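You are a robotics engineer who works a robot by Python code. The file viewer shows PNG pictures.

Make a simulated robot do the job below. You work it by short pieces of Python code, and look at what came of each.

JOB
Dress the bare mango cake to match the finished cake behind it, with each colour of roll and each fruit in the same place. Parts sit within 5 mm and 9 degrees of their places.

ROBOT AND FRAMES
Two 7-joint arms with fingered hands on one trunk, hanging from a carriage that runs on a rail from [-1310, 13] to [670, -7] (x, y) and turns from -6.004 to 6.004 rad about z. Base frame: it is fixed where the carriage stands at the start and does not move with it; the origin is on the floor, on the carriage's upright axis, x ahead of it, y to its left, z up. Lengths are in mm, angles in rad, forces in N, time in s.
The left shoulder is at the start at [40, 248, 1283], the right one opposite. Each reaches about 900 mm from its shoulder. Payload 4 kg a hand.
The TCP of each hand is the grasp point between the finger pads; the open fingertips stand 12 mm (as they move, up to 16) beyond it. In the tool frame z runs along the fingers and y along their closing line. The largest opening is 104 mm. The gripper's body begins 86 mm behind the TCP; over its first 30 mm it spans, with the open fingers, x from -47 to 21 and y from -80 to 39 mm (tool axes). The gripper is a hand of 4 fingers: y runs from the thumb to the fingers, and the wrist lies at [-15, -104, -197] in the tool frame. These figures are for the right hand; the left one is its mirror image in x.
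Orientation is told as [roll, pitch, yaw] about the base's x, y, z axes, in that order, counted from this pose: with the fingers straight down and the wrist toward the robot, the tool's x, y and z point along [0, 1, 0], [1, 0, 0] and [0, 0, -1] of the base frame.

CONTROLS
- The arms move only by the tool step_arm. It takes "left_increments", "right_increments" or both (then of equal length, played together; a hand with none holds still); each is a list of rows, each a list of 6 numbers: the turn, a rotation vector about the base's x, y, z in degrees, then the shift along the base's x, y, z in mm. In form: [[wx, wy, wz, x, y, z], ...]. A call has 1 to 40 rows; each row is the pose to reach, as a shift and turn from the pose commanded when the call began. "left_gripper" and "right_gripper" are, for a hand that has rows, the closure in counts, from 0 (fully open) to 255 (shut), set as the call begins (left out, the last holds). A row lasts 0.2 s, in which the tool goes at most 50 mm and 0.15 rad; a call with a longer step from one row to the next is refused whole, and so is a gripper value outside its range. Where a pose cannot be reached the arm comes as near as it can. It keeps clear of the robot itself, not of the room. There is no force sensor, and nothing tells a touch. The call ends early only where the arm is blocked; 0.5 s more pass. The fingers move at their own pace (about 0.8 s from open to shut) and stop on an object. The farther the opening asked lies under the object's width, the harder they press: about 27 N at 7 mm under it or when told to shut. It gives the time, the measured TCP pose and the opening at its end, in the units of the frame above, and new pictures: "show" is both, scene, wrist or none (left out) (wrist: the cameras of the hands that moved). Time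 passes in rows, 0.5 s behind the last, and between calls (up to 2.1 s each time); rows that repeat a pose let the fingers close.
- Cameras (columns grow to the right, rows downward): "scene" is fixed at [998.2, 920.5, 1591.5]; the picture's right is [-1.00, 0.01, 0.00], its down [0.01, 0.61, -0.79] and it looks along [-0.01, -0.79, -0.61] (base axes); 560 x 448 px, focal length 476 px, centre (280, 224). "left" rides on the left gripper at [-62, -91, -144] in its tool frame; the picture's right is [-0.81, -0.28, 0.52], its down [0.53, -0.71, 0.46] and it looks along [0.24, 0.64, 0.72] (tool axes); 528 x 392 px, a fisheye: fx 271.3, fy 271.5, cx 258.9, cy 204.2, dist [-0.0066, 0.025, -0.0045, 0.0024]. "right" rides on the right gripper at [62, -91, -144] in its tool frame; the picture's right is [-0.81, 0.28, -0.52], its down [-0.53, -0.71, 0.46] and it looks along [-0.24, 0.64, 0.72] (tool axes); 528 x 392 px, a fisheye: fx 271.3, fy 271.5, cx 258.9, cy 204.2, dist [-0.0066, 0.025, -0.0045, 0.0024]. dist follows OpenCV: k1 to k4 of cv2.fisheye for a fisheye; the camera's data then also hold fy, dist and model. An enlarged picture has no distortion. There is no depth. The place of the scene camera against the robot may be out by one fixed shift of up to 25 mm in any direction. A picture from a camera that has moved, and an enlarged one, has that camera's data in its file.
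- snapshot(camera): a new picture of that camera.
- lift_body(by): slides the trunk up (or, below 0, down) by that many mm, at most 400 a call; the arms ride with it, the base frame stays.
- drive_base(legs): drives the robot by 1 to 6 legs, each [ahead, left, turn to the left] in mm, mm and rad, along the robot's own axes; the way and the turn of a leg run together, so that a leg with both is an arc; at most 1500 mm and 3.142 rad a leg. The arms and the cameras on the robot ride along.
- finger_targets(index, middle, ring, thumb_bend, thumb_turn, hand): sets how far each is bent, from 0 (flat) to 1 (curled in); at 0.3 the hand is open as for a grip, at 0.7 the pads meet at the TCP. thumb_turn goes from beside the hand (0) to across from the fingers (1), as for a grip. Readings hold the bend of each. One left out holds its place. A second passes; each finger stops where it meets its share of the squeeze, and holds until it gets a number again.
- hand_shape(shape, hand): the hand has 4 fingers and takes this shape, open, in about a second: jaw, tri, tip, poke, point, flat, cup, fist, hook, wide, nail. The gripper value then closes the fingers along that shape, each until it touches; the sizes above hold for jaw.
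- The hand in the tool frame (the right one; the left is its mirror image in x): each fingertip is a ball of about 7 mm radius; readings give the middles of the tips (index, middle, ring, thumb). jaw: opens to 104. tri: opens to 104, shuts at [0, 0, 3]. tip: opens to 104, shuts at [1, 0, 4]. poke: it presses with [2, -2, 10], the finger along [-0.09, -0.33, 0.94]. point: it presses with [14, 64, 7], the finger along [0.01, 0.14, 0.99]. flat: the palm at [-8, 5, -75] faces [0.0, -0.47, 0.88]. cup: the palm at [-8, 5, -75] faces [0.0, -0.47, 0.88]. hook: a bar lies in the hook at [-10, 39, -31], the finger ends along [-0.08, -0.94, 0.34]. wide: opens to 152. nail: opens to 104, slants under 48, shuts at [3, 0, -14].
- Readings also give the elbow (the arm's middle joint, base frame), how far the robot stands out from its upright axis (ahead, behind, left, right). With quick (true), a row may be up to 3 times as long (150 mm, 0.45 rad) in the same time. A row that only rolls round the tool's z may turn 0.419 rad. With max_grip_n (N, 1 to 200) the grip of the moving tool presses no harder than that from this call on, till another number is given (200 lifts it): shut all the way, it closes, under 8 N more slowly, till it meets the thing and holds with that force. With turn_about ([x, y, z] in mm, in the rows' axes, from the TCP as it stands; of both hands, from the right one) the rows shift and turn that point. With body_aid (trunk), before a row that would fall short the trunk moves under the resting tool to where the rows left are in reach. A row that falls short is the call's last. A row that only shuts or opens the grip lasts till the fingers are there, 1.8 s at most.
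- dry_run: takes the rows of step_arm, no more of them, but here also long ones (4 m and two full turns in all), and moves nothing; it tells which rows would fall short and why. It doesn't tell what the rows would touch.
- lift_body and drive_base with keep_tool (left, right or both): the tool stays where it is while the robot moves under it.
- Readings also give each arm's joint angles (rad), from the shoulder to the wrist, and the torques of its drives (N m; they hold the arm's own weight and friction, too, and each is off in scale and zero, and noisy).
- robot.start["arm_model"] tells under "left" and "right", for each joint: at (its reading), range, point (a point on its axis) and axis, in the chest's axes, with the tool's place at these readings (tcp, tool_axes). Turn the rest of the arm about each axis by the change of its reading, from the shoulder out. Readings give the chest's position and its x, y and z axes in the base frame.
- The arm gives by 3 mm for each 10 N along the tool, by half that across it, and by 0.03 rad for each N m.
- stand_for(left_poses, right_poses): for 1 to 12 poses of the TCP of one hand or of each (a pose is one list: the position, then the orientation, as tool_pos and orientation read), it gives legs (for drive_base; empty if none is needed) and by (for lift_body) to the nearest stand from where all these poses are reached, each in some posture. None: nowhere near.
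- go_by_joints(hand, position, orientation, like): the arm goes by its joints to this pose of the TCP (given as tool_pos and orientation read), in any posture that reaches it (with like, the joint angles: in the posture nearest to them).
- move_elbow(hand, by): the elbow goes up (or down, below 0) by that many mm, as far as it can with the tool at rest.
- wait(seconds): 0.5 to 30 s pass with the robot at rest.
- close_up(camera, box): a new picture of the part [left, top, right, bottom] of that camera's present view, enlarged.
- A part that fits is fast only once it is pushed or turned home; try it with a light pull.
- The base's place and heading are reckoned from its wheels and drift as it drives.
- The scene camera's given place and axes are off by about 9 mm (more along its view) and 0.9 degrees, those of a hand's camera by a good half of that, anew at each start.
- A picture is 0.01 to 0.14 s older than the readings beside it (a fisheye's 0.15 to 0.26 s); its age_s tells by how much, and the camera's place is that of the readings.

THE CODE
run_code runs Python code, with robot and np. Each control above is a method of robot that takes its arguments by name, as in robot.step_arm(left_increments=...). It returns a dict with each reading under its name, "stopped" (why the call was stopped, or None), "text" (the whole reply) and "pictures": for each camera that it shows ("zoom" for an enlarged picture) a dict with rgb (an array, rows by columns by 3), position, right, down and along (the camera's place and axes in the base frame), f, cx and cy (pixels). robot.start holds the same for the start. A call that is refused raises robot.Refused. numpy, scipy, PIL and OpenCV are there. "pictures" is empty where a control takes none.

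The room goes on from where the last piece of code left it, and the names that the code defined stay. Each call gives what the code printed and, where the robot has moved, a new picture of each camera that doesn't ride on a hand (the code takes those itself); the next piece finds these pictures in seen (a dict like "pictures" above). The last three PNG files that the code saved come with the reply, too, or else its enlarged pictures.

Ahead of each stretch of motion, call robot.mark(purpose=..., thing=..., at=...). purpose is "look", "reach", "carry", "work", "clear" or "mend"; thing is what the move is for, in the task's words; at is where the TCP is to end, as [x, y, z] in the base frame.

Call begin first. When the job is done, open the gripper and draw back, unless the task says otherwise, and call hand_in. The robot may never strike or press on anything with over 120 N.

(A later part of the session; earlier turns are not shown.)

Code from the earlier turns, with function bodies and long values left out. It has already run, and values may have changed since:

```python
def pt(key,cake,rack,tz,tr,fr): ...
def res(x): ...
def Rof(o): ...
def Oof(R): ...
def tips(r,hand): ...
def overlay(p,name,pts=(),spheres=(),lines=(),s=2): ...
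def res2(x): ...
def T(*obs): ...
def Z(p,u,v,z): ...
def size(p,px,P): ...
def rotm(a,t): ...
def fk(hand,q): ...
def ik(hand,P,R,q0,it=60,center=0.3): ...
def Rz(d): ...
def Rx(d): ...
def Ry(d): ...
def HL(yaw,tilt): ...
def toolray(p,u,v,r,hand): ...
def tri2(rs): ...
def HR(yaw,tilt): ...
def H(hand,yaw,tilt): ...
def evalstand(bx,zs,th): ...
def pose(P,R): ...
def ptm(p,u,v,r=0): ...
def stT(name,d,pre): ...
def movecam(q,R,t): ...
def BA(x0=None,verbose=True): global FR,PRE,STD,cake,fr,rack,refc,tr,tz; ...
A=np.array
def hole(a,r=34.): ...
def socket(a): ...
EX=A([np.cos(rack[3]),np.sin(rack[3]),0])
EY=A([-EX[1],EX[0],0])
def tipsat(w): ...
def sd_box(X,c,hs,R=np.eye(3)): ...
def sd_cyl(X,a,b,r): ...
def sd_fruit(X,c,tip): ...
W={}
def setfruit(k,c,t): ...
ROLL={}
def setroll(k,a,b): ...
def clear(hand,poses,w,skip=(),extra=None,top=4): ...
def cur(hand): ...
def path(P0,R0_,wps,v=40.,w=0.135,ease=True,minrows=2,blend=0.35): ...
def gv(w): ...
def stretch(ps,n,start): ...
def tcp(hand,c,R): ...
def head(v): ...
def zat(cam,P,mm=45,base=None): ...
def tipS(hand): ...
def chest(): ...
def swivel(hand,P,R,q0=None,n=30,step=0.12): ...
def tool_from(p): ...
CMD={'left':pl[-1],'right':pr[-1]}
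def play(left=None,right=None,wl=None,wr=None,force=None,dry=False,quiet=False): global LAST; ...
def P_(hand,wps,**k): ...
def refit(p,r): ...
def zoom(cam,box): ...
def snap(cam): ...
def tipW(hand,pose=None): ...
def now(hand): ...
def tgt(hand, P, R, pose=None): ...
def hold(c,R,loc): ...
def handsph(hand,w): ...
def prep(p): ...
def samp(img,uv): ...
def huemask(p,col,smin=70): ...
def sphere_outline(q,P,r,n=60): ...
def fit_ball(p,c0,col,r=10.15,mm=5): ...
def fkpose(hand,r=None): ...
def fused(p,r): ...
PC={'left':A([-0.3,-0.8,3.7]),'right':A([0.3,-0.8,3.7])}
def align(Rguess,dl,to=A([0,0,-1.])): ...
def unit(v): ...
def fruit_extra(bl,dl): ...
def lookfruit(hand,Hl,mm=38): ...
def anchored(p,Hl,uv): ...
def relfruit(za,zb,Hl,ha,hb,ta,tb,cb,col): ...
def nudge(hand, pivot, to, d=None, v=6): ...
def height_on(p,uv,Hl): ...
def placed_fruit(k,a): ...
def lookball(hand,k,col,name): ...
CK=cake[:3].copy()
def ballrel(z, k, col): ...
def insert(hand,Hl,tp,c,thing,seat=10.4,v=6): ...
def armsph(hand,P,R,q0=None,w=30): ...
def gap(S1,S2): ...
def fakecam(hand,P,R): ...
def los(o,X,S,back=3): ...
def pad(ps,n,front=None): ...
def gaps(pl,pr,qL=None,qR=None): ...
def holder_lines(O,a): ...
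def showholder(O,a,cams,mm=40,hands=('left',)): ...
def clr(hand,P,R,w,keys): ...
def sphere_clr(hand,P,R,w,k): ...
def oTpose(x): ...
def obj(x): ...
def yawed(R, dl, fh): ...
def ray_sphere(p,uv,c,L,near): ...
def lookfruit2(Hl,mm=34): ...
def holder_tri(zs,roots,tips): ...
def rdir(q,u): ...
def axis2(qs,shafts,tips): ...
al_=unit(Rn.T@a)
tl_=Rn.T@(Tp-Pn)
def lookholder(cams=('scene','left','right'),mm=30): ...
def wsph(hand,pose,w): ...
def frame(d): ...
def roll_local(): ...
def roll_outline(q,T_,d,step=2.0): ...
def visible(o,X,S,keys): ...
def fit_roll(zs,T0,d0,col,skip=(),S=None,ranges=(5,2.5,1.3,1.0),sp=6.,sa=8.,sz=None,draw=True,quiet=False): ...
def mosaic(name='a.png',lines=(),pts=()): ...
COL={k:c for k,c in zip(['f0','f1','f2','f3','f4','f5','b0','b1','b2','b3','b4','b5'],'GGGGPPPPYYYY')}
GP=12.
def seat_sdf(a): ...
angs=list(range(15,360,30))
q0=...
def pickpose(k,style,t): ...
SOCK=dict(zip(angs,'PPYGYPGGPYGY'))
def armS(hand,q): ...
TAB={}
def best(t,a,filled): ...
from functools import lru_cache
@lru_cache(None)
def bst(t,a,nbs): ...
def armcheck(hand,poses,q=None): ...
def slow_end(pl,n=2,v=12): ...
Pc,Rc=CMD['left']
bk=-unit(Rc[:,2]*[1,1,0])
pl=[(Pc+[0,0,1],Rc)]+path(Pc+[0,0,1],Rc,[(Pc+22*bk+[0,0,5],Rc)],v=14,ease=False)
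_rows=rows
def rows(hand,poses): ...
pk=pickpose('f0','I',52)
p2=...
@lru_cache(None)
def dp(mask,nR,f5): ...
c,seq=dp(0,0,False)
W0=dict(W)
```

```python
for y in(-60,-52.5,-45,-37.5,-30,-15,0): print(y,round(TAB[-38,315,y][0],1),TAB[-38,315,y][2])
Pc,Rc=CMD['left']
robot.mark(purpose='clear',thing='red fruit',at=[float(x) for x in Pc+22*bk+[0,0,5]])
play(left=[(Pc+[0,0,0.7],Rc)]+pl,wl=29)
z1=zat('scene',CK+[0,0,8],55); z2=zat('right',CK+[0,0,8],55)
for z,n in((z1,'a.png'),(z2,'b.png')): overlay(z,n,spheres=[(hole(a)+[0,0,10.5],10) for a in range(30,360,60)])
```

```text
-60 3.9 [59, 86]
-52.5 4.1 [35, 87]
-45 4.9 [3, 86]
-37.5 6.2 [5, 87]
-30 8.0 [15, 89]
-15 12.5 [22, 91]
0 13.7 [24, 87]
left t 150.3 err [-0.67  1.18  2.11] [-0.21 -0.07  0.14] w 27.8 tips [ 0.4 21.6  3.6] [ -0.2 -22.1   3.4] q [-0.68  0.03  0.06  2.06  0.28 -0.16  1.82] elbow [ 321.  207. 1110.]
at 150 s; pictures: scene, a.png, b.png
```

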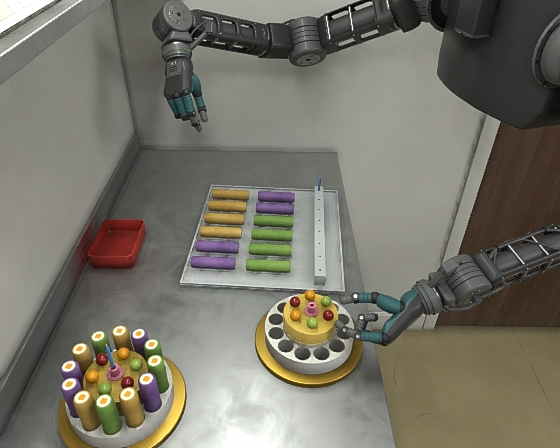

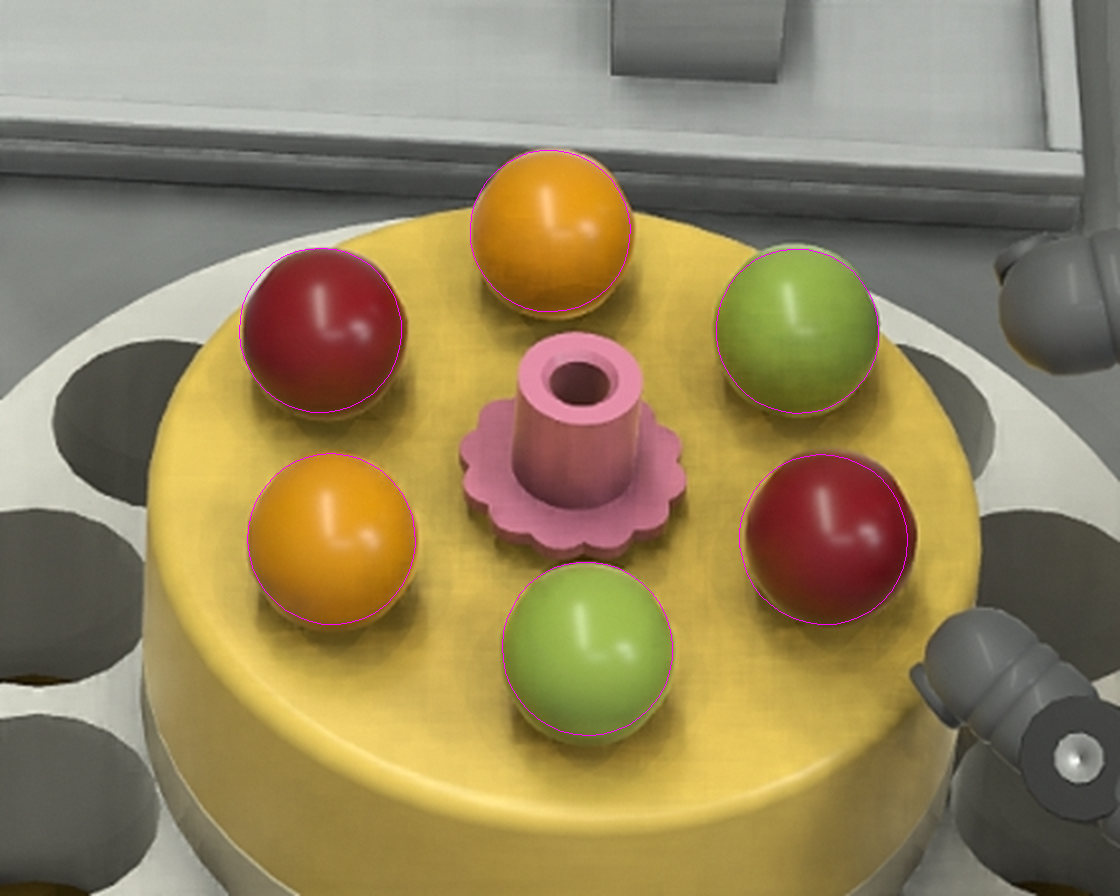

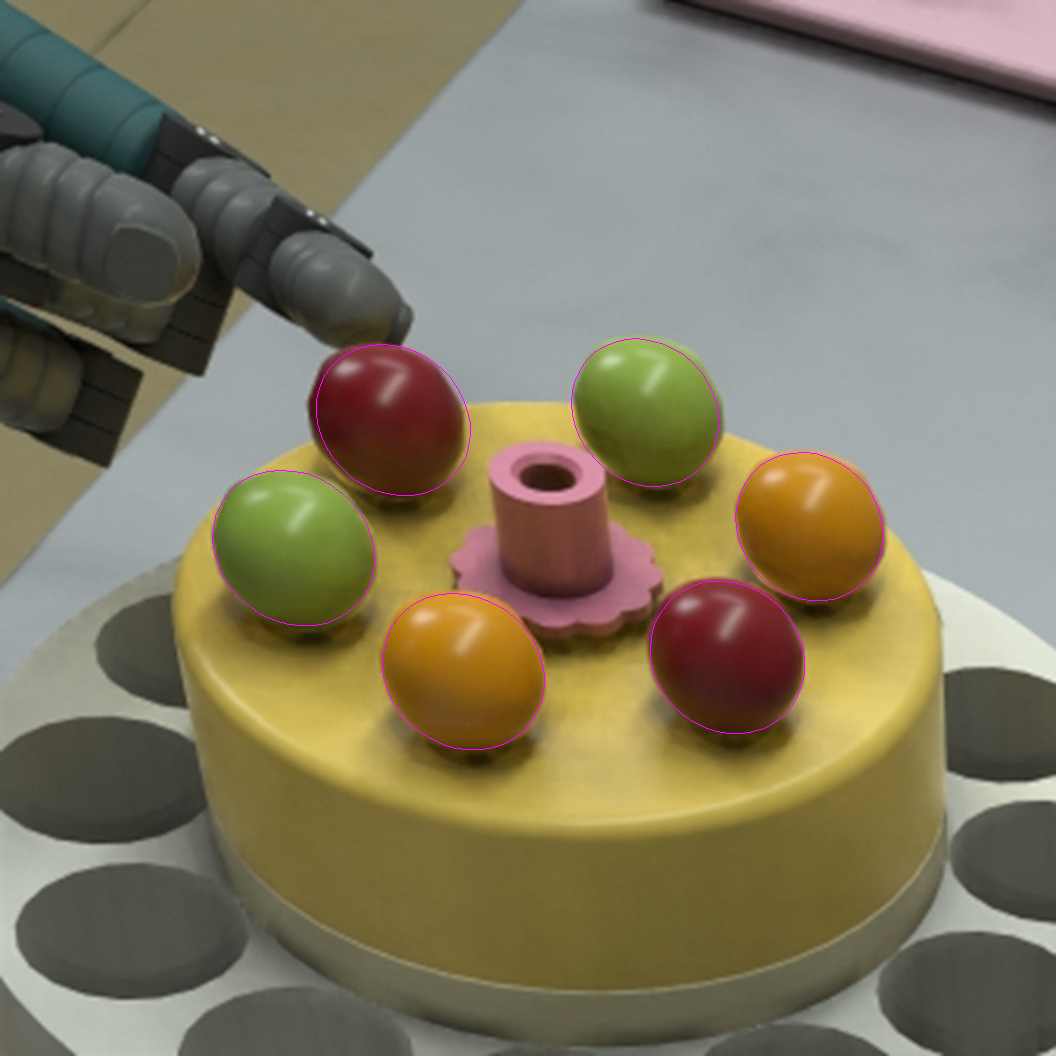

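```python
def lookroll(k,T0,d0,skip,cams=('scene','left','right'),w=30,lines=(),**kw):
    S=np.vstack([wsph('left',now('left'),w),wsph('right',now('right'),30)]); zs=[]
    for cam in cams:
        try: zs.append(zat(cam,T0+50*d0,64))
        except Exception as e: print(cam,'no view')
    r=fit_roll(zs,T0,d0,COL[k],skip=skip,S=S,**kw); mosaic('a.png',lines=lines); return r
robot.mark(purpose='reach',thing='green roll',at=[float(x) for x in pk[0]])
p2=P_('left',[(Pc+38*bk+[0,0,50],Rc),(A([880,250,1040.]),HL(-5,-25)),(pk[0]+[-10,10,90],HL(-80,38)),(pk[0]+[0,0,26],pk[1])],w=0.14)
print(len(p2),clear('left',p2,40)); tx=play(left=p2,dry=True)['text']; assert tx.startswith('every'),tx
play(left=p2,wl=37)
T_,d=lookroll('f0',ROLL['f0'][0],unit(ROLL['f0'][1]-ROLL['f0'][0]),('f0',),w=40,ranges=(2.5,1.3,1.0))
Pn,Rn=now('left'); print(Pn-pk[0])
```

```text
32 [(14.7, 'f0', 'row31', 's1'), (17.7, 'f1', 'row31', 's10'), (21.2, 'prT', 'row0', 's0'), (26.1, 'cake', 'row0', 's0')]
left t 157.2 err [ 1.13 -2.87  1.39] [-0.34  0.06 -0.04] w 35.6 tips [-0.4 26.5  4.1] [  0.3 -27.    3.3] q [ 0.68  0.77 -1.5   1.81  0.44 -0.16 -0.75] elbow [ 601.  485. 1188.]
 fit shift [-0.15 -0.32 -0.33] turn [-0.2   0.07] sd [0.27 0.42 0.4  0.11 0.13] ['scene 116/120 rms 0.19', 'left 95/112 rms 0.12', 'right 114/127 rms 0.29'] cam [-0.04  0.11  0.22 -0.16  0.13  0.1 ]
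[ 0.35 -1.13 27.36]
at 157 s; pictures: scene, a.png
```

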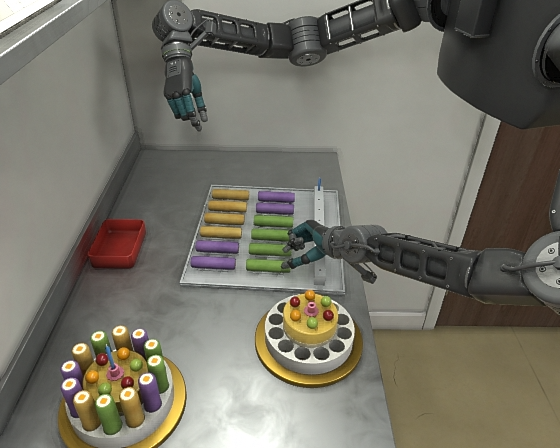

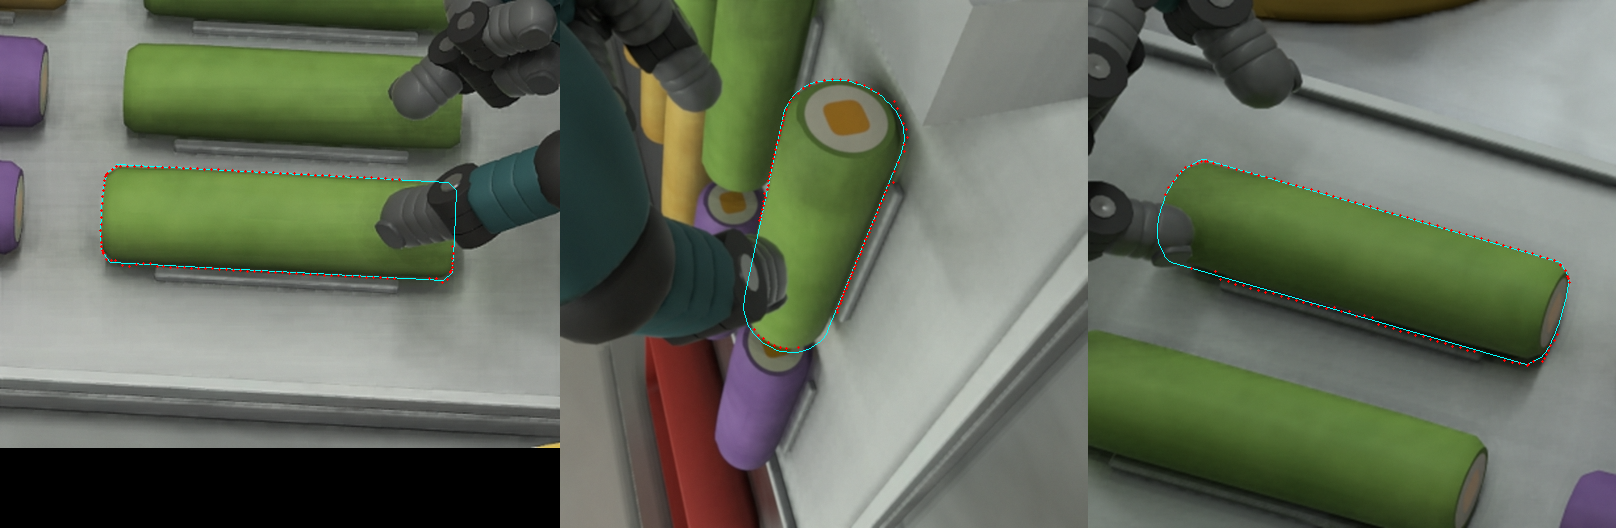

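```python
Pg,Rg=tgt('left',pk[0]+[0,0,-1.2],pk[1])
play(left=P_('left',[(Pg,Rg)],v=12))
def pinch_err(k):
    a_,b_=ROLL[k]; d=unit(b_-a_); Pn,Rn=now('left'); e=Pn+Rn@PC['left']-(a_+GP*d); e=A([e@d,e@np.cross([0,0,1],d),e[2]]); print('pinch err along/side/up',e); return e
pinch_err('f0')
t=tipW('left'); g=ROLL['f0'][0]+GP*EX
for cam,n in(('left','a'),('right','b')):
    z=zat(cam,g,38); overlay(z,n+'.png',spheres=[(t[0],7),(t[3],8)],pts=[g],s=1)
```

```text
left t 158.3 err [-0.53  2.1   1.44] [-0.12 -0.11  0.17] w 35.6 tips [-0.4 26.5  4.1] [  0.3 -27.    3.3] q [ 0.65  0.74 -1.51  1.73  0.41 -0.11 -0.76] elbow [ 600.  476. 1174.]
pinch err along/side/up [-0.58  2.8  -0.66]
at 158 s; pictures: scene, a.png, b.png
```

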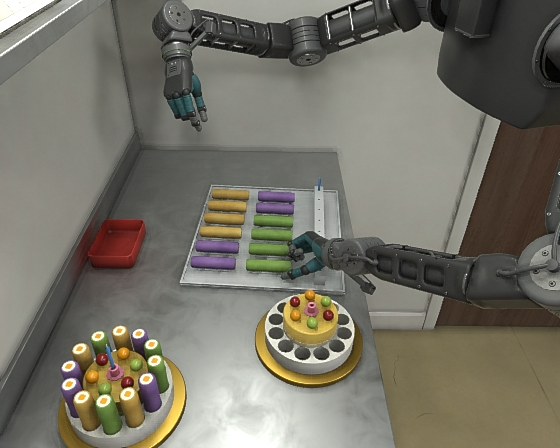

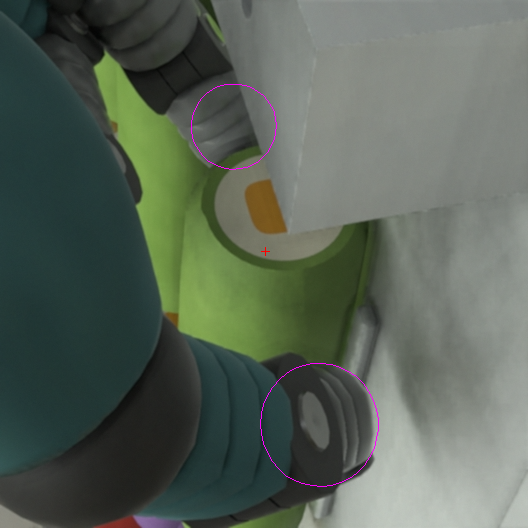

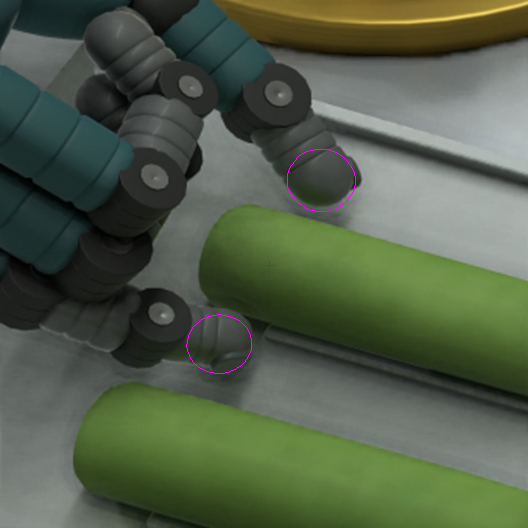

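```python
Pc,Rc=CMD['left']
play(left=P_('left',[(Pc-2.2*EY,Rc)]),wl=0,force=12)
pinch_err('f0')
def liftroll(k,a,dz=38):
    global tl_,al_
    a_,b_=ROLL[k]; Pn,Rn=now('left'); tl_=Rn.T@(a_-Pn); al_=Rn.T@unit(b_-a_); W.pop(k,None)
    robot.mark(purpose='carry',thing={'G':'green','P':'purple','Y':'yellow'}[COL[k]]+' roll',at=[float(x) for x in socket(a)+[0,0,68]])
    Pc,Rc=CMD['left']; play(left=P_('left',[(Pc+[0,0,dz],Rc)],v=18))
    return inhand(k)
def inhand(k,**kw):
    global tl_,al_
    Pn,Rn=now('left'); T_,d=lookroll(k,Pn+Rn@tl_,Rn@al_,(),**kw); t2=Rn.T@(T_-Pn); a2=Rn.T@d
    print(' in hand: top',t2,'dir',a2,'turned %.1f deg'%np.degrees(np.arccos(min(1,a2@al_)))); tl_,al_=t2,a2; return T_,d
T_,d=liftroll('f0',315)
```

```text
left t 159.2 err [-0.27  1.5   1.94] [-0.12 -0.11  0.17] w 19.8 tips [ 0.1 19.6  4.8] [ -0.3 -20.9   2.4] q [ 0.64  0.73 -1.5   1.73  0.41 -0.12 -0.76] elbow [ 597.  476. 1172.]
pinch err along/side/up [-1.31  0.63 -0.94]
left t 160.3 err [-1.27  1.3  -0.56] [-0.05  0.12  0.17] w 22.0 tips [-0.4 17.5  4.4] [  0.1 -18.9   2.4] q [ 0.68  0.78 -1.5   1.84  0.43 -0.19 -0.74] elbow [ 602.  486. 1190.]
 fit shift [ 0.23 -2.17 -1.11] turn [-4.48 -0.06] sd [0.28 0.43 0.39 0.12 0.13] ['scene 78/119 rms 0.10', 'left 57/69 rms 0.18', 'right 102/127 rms 0.11'] cam [ 0.45 -0.05 -1.26  1.64  0.79  1.42]
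 in hand: top [-5.96  2.18 -4.9 ] dir [ 0.55 -0.01  0.83] turned 4.5 deg
at 160 s; pictures: scene, a.png
```

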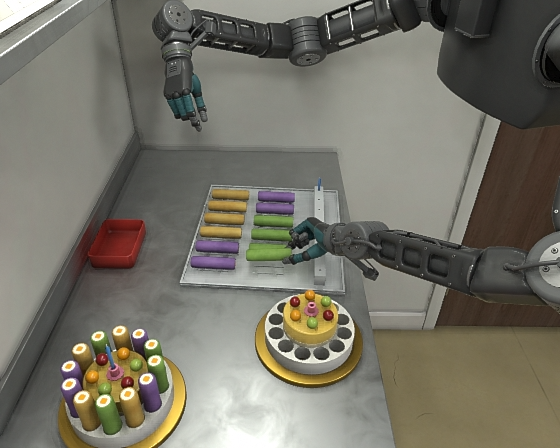

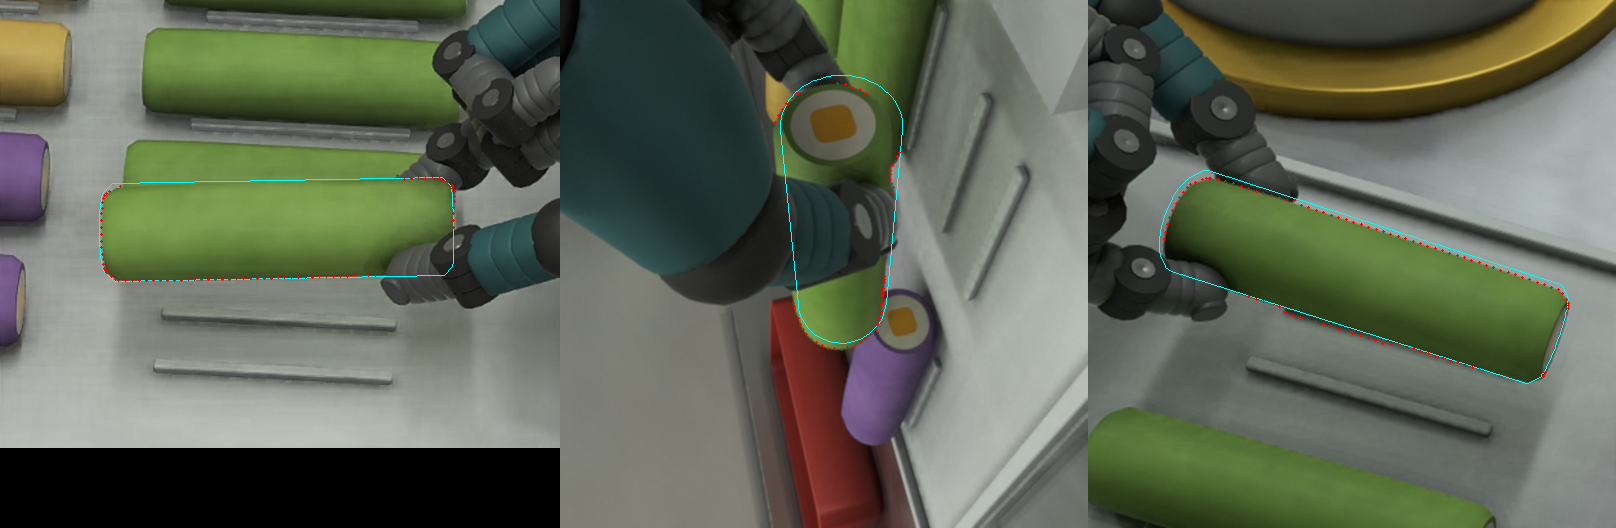

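```python
T_,d=inhand('f0'); print([ (z['cam'],z.get('age_s')) for z in fit_roll.last[0]])
Pn,Rn=now('left'); print(Pn-CMD['left'][0], T_, d)
```

```text
fit shift [ 0.01 -0.14 -0.05] turn [ 0.06 -0.06] sd [0.28 0.43 0.39 0.12 0.14] ['scene 80/119 rms 0.11', 'left 55/68 rms 0.21', 'right 106/127 rms 0.15'] cam [ 0.44 -0.07 -1.23  1.64  0.79  1.35]
 in hand: top [-6.01  2.33 -4.84] dir [ 0.55 -0.02  0.83] turned 0.1 deg
[('scene', 0.03), ('left', 0.195), ('right', 0.254)]
[-1.55  1.36 -1.09] [944.76 129.68 916.02] [ 1.   -0.05 -0.08]
at 160 s; pictures: a.png
```

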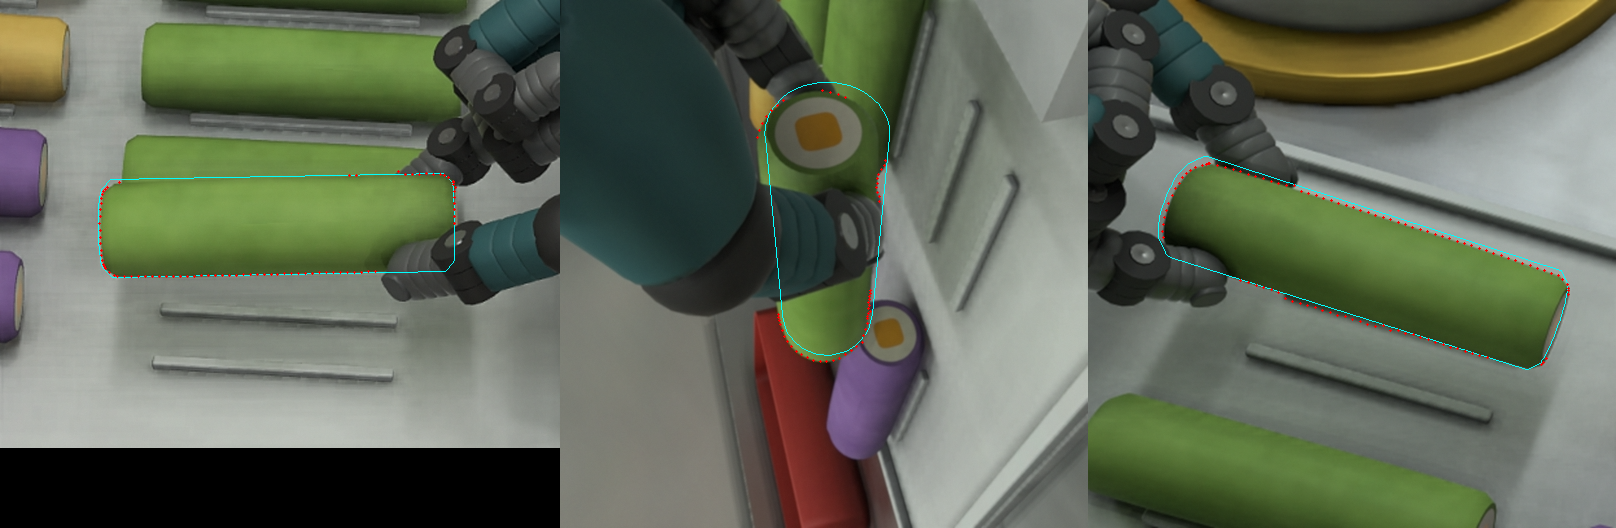

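```python
T_,d=inhand('f0',cams=('scene','left'))
def roll_extra(): return A([np.r_[tl_+al_*s,14.] for s in np.linspace(12,88,9)])
def yaw_of(R): return head(R[:,1])
def upright(y):
    R=align(HL(y,-35),al_); return Rz(y-yaw_of(R))@R
def outward(a): return unit((socket(a)-CK)*[1,1,0])
def carrypath(a,y,zb,out=4.,y0=-94,t0=50):
    Rq=upright(y); B=socket(a)+out*outward(a); B[2]=zb; hv=hold(B+[0,0,100],Rq,tl_); Pc,Rc=CMD['left']
    top=hv[0].copy(); top[2]=max(top[2],1078)
    p1=Pc+[0,0,0]; p1[2]=max(Pc[2]+25,965); mid=(p1+top)/2; mid[2]=1062
    wps=[(p1,HL(y0+0.08*(y-y0),t0-8)),(mid,HL((y0+y)/2,(t0-35)/2)),(top,Rq)]+([hv] if top[2]-hv[0][2]>1 else [])
    return P_('left',wps,w=0.14,v=38),hv
for y in(-52.5,-15,45):
    pl,hv=carrypath(315,y,950)
    print(y,len(pl),clear('left',pl,25,extra=roll_extra(),top=3),armcheck('left',pl)[:80])
    print('   ',[clear('left',[hold(socket(315)+[0,0,100-dp_],hv[1],tl_)],38,top=1)[0] for dp_ in(20,26)])
```

```text
fit shift [-0.44  2.11  1.94] turn [-0.4   0.89] sd [0.31 0.7  0.58 0.14 0.24] ['scene 79/119 rms 0.11', 'left 60/71 rms 0.12'] cam [ 0.12  0.05 -0.43  0.63]
 in hand: top [-4.74  0.07 -6.57] dir [ 0.55 -0.    0.84] turned 1.0 deg
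-52.5 15 [(14.1, 'cake', 'row14', 's83'), (15.3, 'prN', 'row14', 's83'), (28.6, 'poT', 'row14', 's83')] arm clear [('cake', 99), ('rack', 144)] margin 0.52 err 0.0 elbow [ 662.  507. 1
    [(5.0, 'prN', 'row0', 's1'), (-0.2, 'prN', 'row0', 's1')]
-15 17 [(14.1, 'cake', 'row16', 's83'), (15.3, 'prN', 'row16', 's83'), (28.6, 'poT', 'row16', 's83')] arm clear [('cake', 99), ('rack', 142)] margin 0.47 err 0.0 elbow [ 567.  536. 1
    [(12.8, 'poT', 'row0', 's1'), (9.2, 'poT', 'row0', 's1')]
45 23 [(14.1, 'cake', 'row22', 's83'), (15.3, 'prN', 'row22', 's83'), (28.6, 'poT', 'row22', 's83')] arm clear [('cake', 96), ('rack', 138)] margin 0.26 err 0.0 elbow [ 493.  424. 1
    [(14.8, 'poN', 'row0', 's42'), (9.4, 'poN', 'row0', 's42')]
at 160 s; pictures: a.png
```

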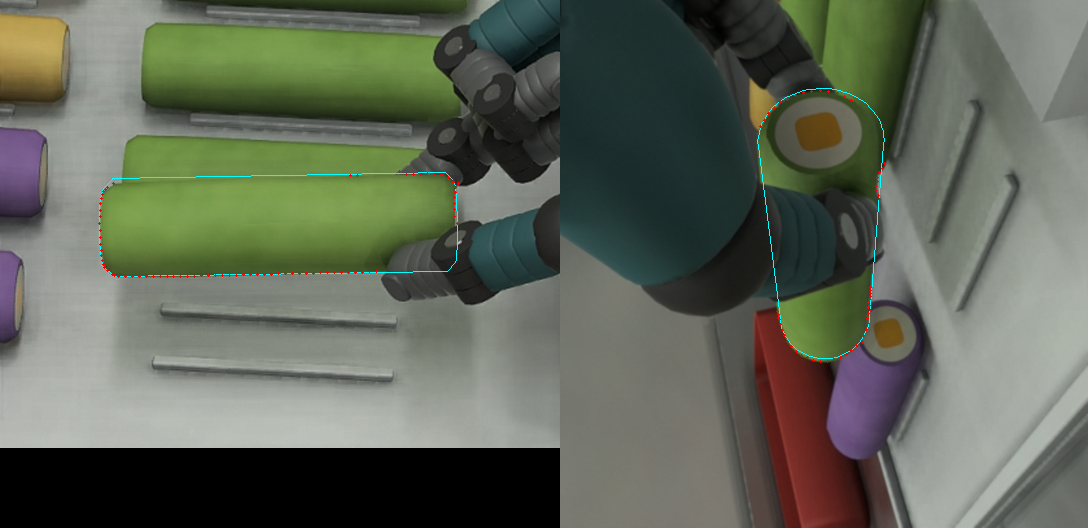

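```python
def circle(c,r): t=np.linspace(0,2*np.pi,48); return c+r*np.c_[np.cos(t),np.sin(t),0*t]
def carry(k,a,y,zb=911.,out=4.,t0=50,**kw):
    pl,hv=carrypath(a,y,zb,out,t0=t0); pl=slow_end(pl,2,14); pl=pl+[pl[-1]]
    c=clear('left',pl,25,extra=roll_extra(),top=3); print(len(pl),c,armcheck('left',pl)[:80])
    assert c[0][0]>2 and armcheck.res[0]>10 and armcheck.res[2]<2
    tx=play(left=pl,dry=True)['text']; assert tx.startswith('every'),tx
    play(left=pl); return look_at_socket(k,a,**kw)
def look_at_socket(k,a,**kw):
    T_,d=inhand(k,lines=[circle(socket(a),15)],**kw); B=T_+100*d; e=B-socket(a); o=outward(a)
    print(' bottom - socket: out %.1f ccw %.1f up %.1f | lean out %.1f ccw %.1f deg'%(e@o,e@np.cross([0,0,1],o),e[2],np.degrees(d@o),np.degrees(d@np.cross([0,0,1],o)))); return T_,d
T_,d=carry('f0',315,-55)
```

```text
20 [(5.0, 'cake', 'row18', 's83'), (13.9, 'prN', 'row18', 's80'), (27.6, 'poT', 'row18', 's80')] arm clear [('cake', 99), ('rack', 144)] margin 0.52 err 0.0 elbow [ 673.  493. 1
left t 164.4 err [-0.46  0.11  1.29] [-0.14  0.19  0.05] w 21.9 tips [-0.4 17.5  4.4] [  0.1 -18.9   2.4] q [ 1.12  0.73 -1.48  1.26  2.21 -1.17 -0.81] elbow [ 675.  495. 1274.]
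 fit shift [1.05 2.5  1.33] turn [ 0.43 -2.43] sd [0.29 0.56 0.53 0.14 0.25] ['scene 40/54 rms 0.19', 'left 49/62 rms 0.23', 'right 119/122 rms 0.17'] cam [ 0.   -0.14  0.05  0.2   0.12 -0.65]
 in hand: top [-3.92 -1.03 -8.69] dir [ 0.57 -0.03  0.82] turned 2.5 deg
 bottom - socket: out 0.8 ccw 4.9 up 10.5 | lean out -1.2 ccw 2.0 deg
at 164 s; pictures: scene, a.png
```

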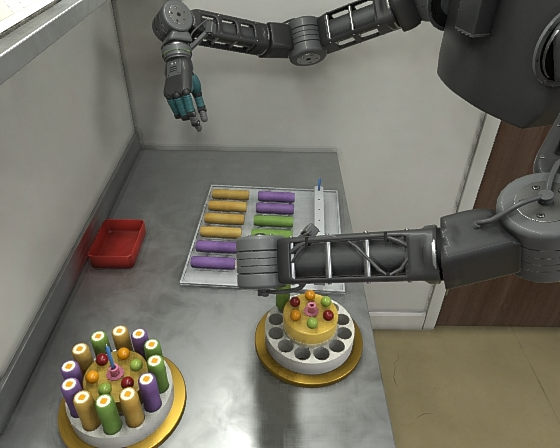

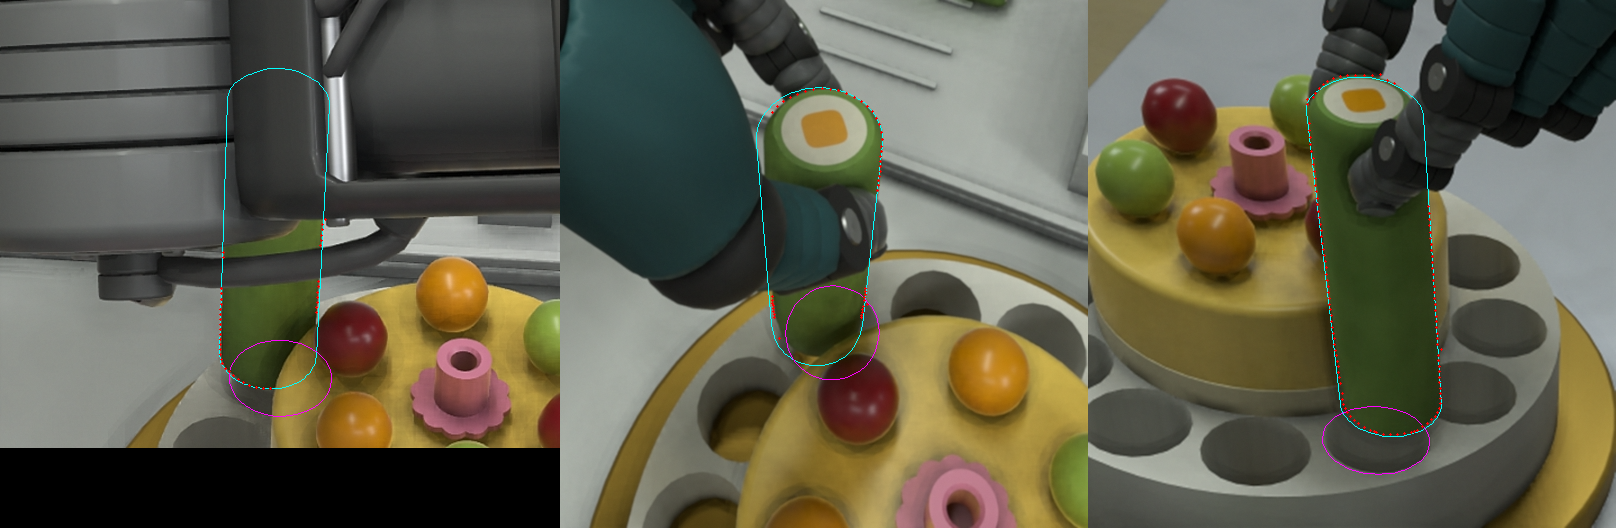

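```python
zs,qs,obs,T_,d=fit_roll.last
for z,q,n in zip(zs[1:],qs[1:],'ab'):
    overlay(z,n+'.png',lines=[roll_outline(q,T_,d)[3],circle(socket(315),15),circle(socket(345),15),circle(socket(285),15)])
```

```text
at 164 s; pictures: a.png, b.png
```

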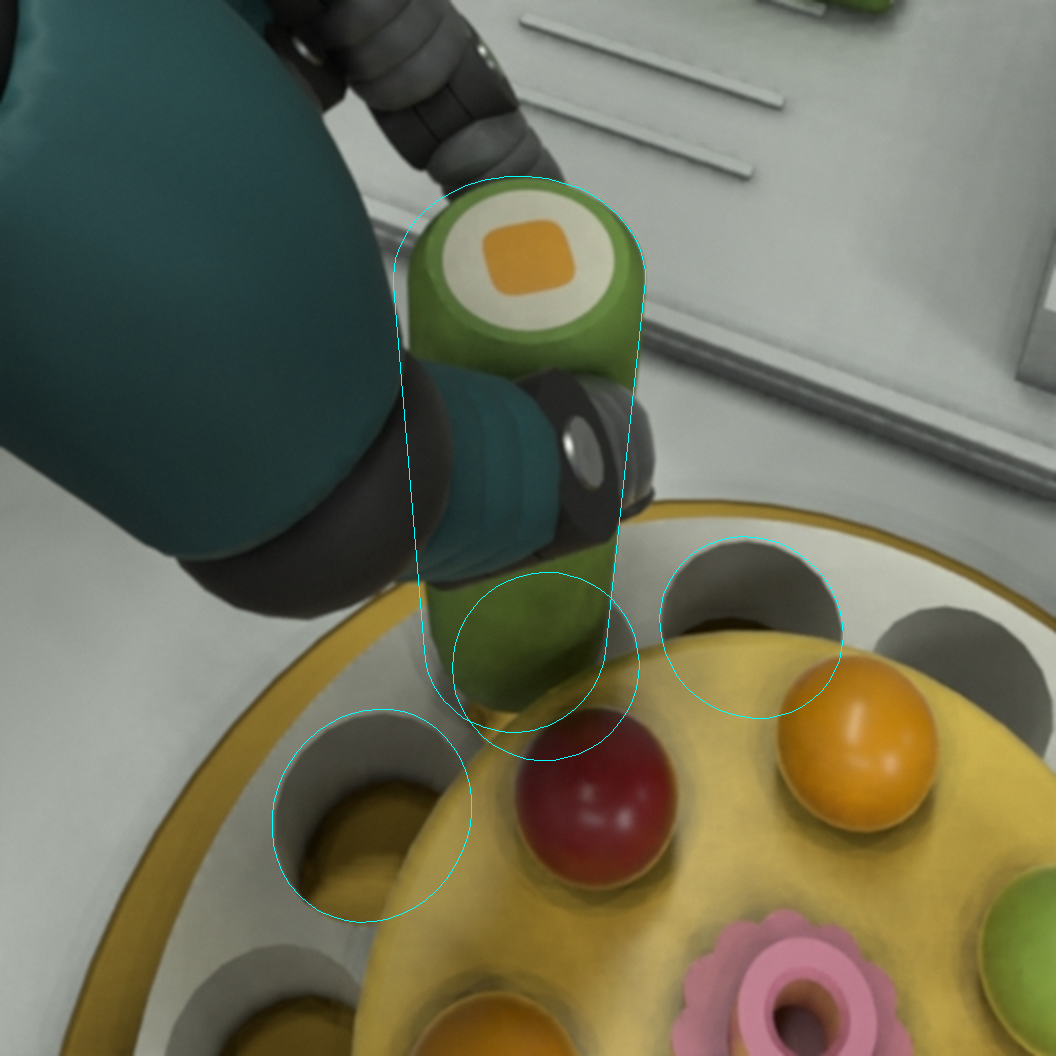

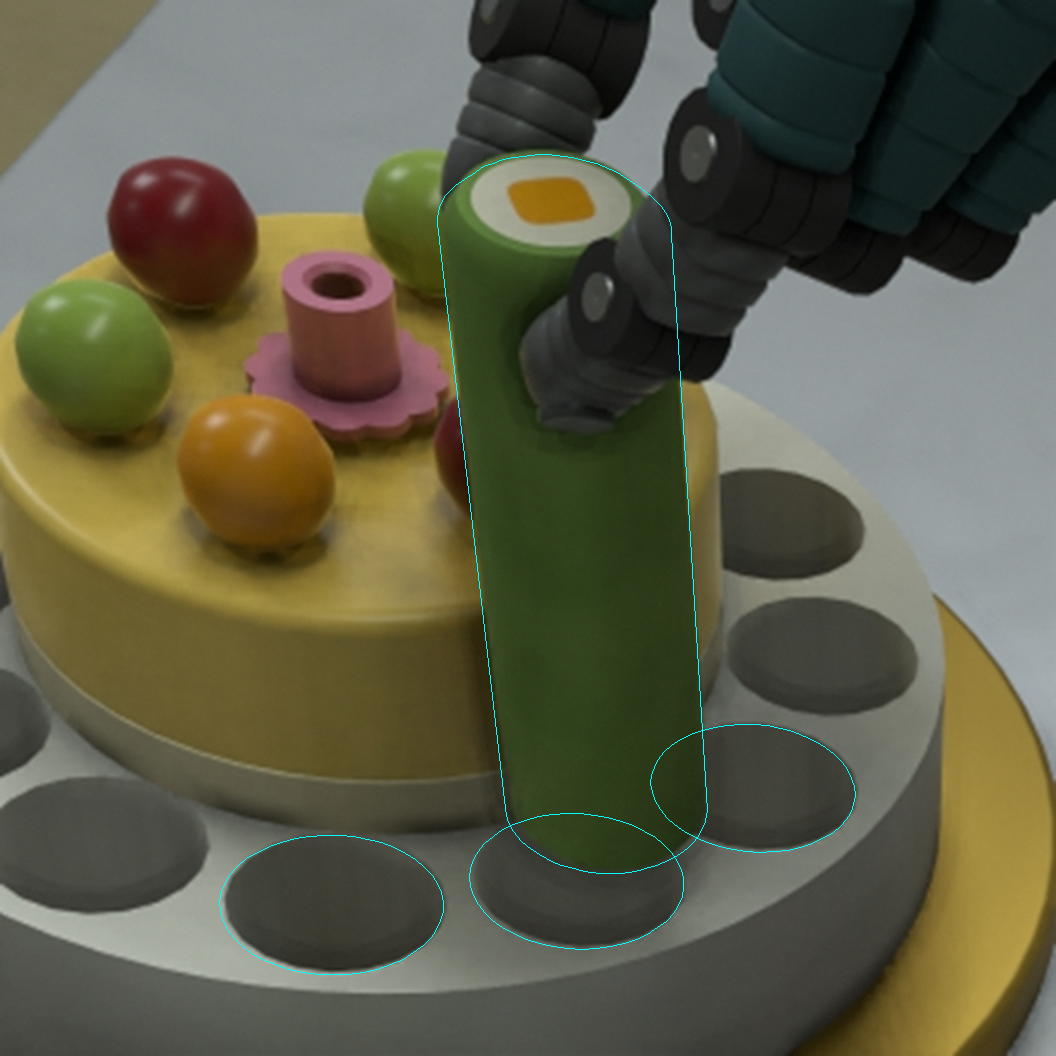

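```python
P1,R1=nudge('left',T_+100*d,socket(315)+[0,0,3],d)
robot.mark(purpose='work',thing='green roll',at=[float(x) for x in P1-[0,0,25]])
pl=P_('left',[(P1,R1)],v=6); play(left=pl+[pl[-1]])
T_,d=look_at_socket('f0',315,ranges=(3,1.5,1.0))
```

```text
left t 165.5 err [ 0.21 -0.05  1.13] [-0.14  0.13 -0.04] w 21.9 tips [-0.4 17.5  4.4] [  0.1 -18.9   2.4] q [ 1.09  0.72 -1.47  1.21  2.24 -1.2  -0.85] elbow [ 678.  492. 1265.]
 fit shift [ 0.05 -1.62 -1.11] turn [-0.11  0.21] sd [0.32 0.58 0.52 0.15 0.26] ['scene 15/36 rms 0.09', 'left 47/53 rms 0.16', 'right 119/123 rms 0.16'] cam [ 0.13 -0.29 -0.3   0.75  0.57 -0.52]
 in hand: top [-3.94  0.27 -7.27] dir [ 0.57 -0.03  0.82] turned 0.2 deg
 bottom - socket: out 1.2 ccw 0.2 up 1.7 | lean out 0.1 ccw -0.2 deg
at 165 s; pictures: scene, a.png
```

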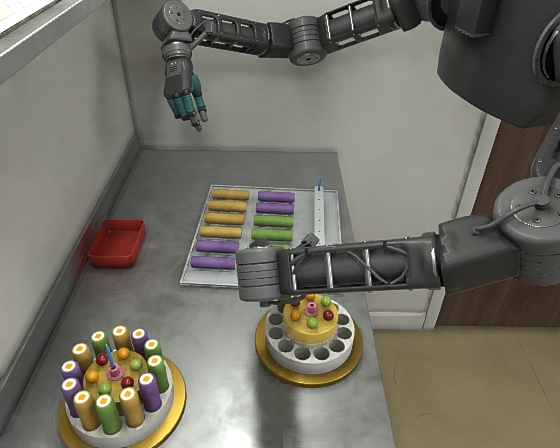

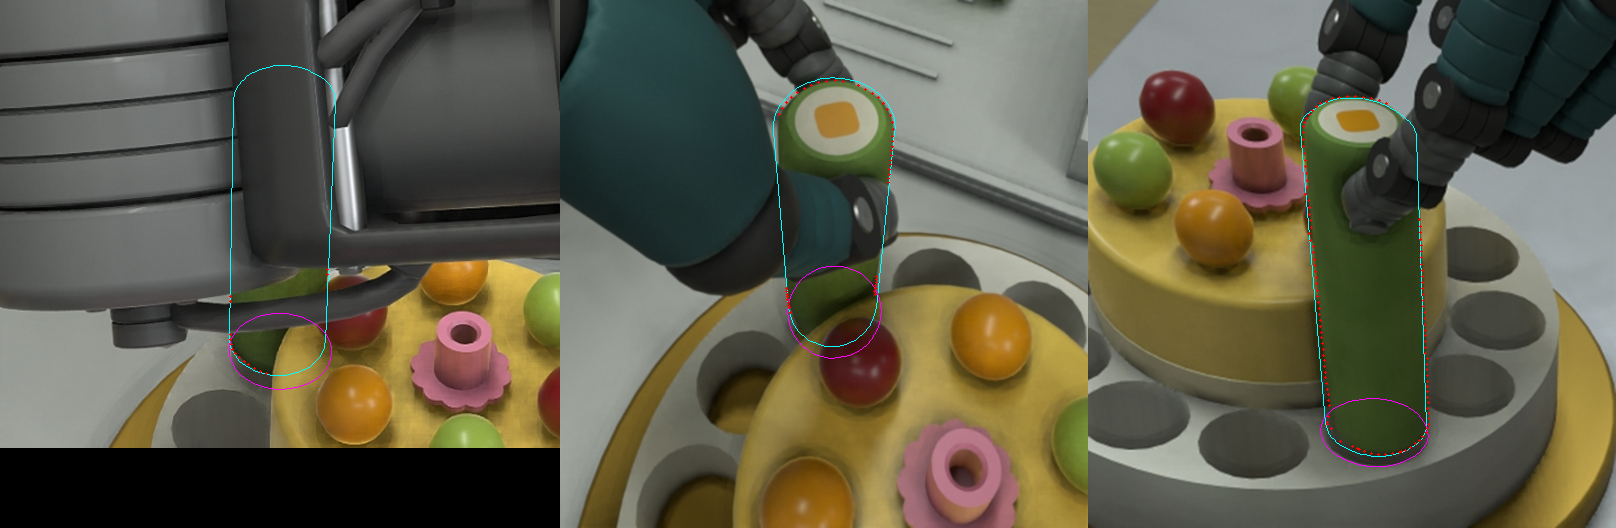

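```python
def insert_roll(k,a,T_,d,gain=1.0,dmax=27,wopen=35,cmin=2.0,check=True):
    B=T_+100*d; S0=socket(a); e=(S0-B)*[1,1,0]*gain; up=min(3.,B[2]-S0[2])
    tilt=np.degrees(np.arccos(-d[2]))
    P1,R1=nudge('left',B,A([*(B+e)[:2],S0[2]+up]),d if tilt>0.6 else None); Pn,Rn=now('left'); Pc,Rc=CMD['left']
    Rm=R1@Rc.T@Rn
    for dep in range(dmax,9,-1):
        c=clear('left',[hold(S0+[0,0,100-dep],Rm,tl_)],wopen+3,top=2)
        if c[0][0]>=cmin: break
    print(' depth',dep,c)
    robot.mark(purpose='work',thing={'G':'green','P':'purple','Y':'yellow'}[COL[k]]+' roll',at=[float(x) for x in P1-[0,0,up+dep]])
    pl=P_('left',[(P1,R1)],v=6) if (np.linalg.norm(P1-Pc)>1.5 or tilt>0.6) else []
    pl=pl+path(P1,R1,[(P1-[0,0,up+dep+0.5],R1)],v=7)
    play(left=pl)
    if check: return look_at_socket(k,a,ranges=(4,2,1.0))
T_,d=insert_roll('f0',315,T_,d,gain=0.6)
```

```text
depth 22 [(2.6, 'prN', 'row0', 's1'), (17.3, 'poT', 'row0', 's1')]
left t 166.9 err [-1.21  0.32  3.19] [-0.19  0.1   0.14] w 21.9 tips [-0.4 17.5  4.4] [  0.1 -18.9   2.4] q [ 1.05  0.69 -1.46  1.16  2.24 -1.19 -0.89] elbow [ 672.  483. 1253.]
 fit shift [ 0.22  0.19 -1.72] turn [-2.24 -4.49] sd [0.51 0.71 0.66 1.24 2.23] [None, 'left 29/30 rms 0.10', 'right 80/80 rms 0.08'] cam [ 0.    0.    0.13 -0.18  0.07 -0.25]
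 in hand: top [-2.94  1.28 -5.77] dir [ 0.59 -0.11  0.8 ] turned 5.0 deg
 bottom - socket: out -6.9 ccw 2.4 up -22.5 | lean out -4.3 ccw 2.1 deg
at 167 s; pictures: scene, a.png
```

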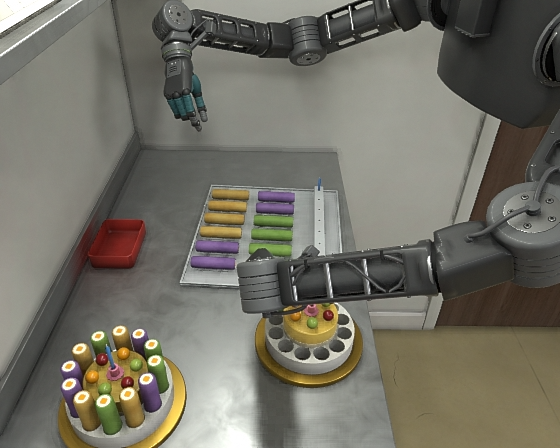

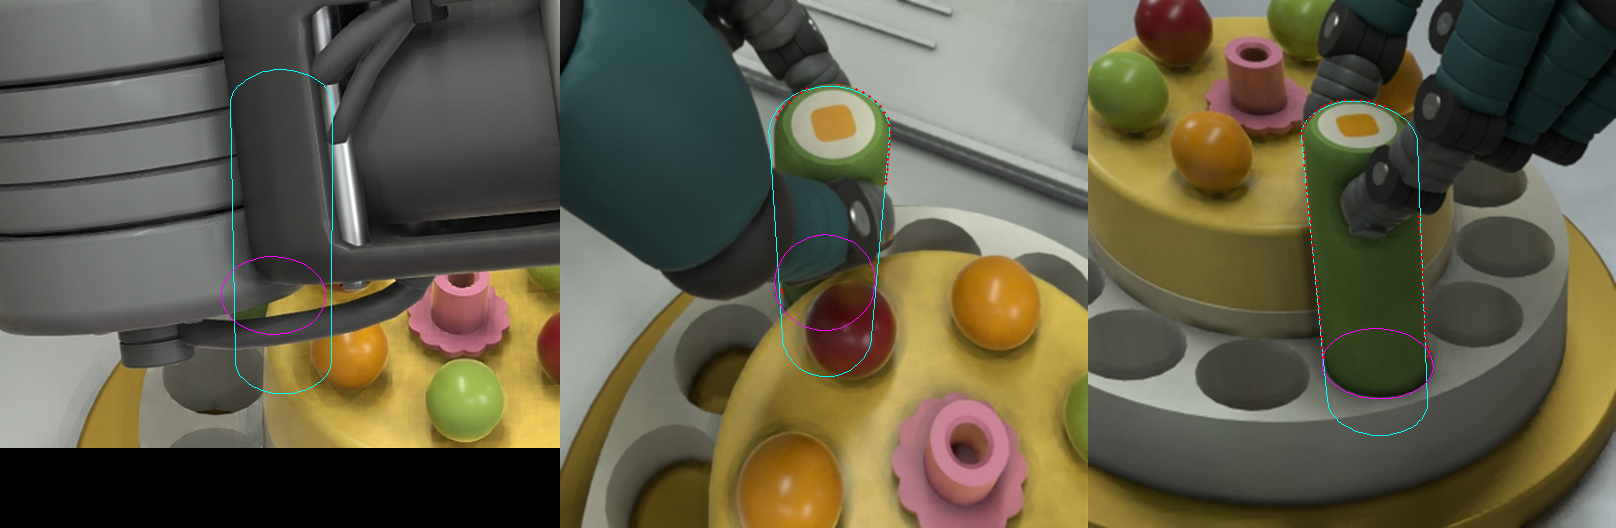

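```python
def release(k,a,w=36):
    Pc,Rc=CMD['left']; robot.mark(purpose='clear',thing={'G':'green','P':'purple','Y':'yellow'}[COL[k]]+' roll',at=[float(x) for x in Pc+[0,0,45]])
    play(left=[CMD['left']],wl=w); W['s%d'%a]=seat_sdf(a)
def seatcheck(k,a,cams=('scene','left','right'),w=38):
    T_,d=lookroll(k,socket(a)+[0,0,68.5],A([0,0,-1.]),('s%d'%a,),cams=cams,w=w,lines=[circle(socket(a),15)],sa=1.5,sp=1.5,sz=6,ranges=(5,2.5,1.2))
    print(' socket',a,'top over ring %.1f'%(T_[2]-socket(a)[2]),'off',(T_-socket(a))[:2],'lean %.1f'%np.degrees(np.arccos(-d[2]))); return T_,d
release('f0',315); seatcheck('f0',315);
```

```text
left t 168.2 err [-1.21  0.22  3.09] [-0.23  0.07 -0.04] w 37.2 tips [ 0.4 25.6  3.7] [ -0.2 -26.1   2.9] q [ 1.05  0.69 -1.46  1.16  2.24 -1.19 -0.89] elbow [ 672.  483. 1253.]
 fit shift [ 0.36 -0.41 -0.97] turn [-0.78 -0.45] sd [0.48 0.63 0.67 0.68 1.22] [None, 'left 26/26 rms 0.09', 'right 70/72 rms 0.11'] cam [-0.    0.    0.1  -0.37  0.04 -0.05]
 socket 315 top over ring 67.5 off [ 0.52 -0.53] lean 0.9
at 168 s; pictures: scene, a.png
```

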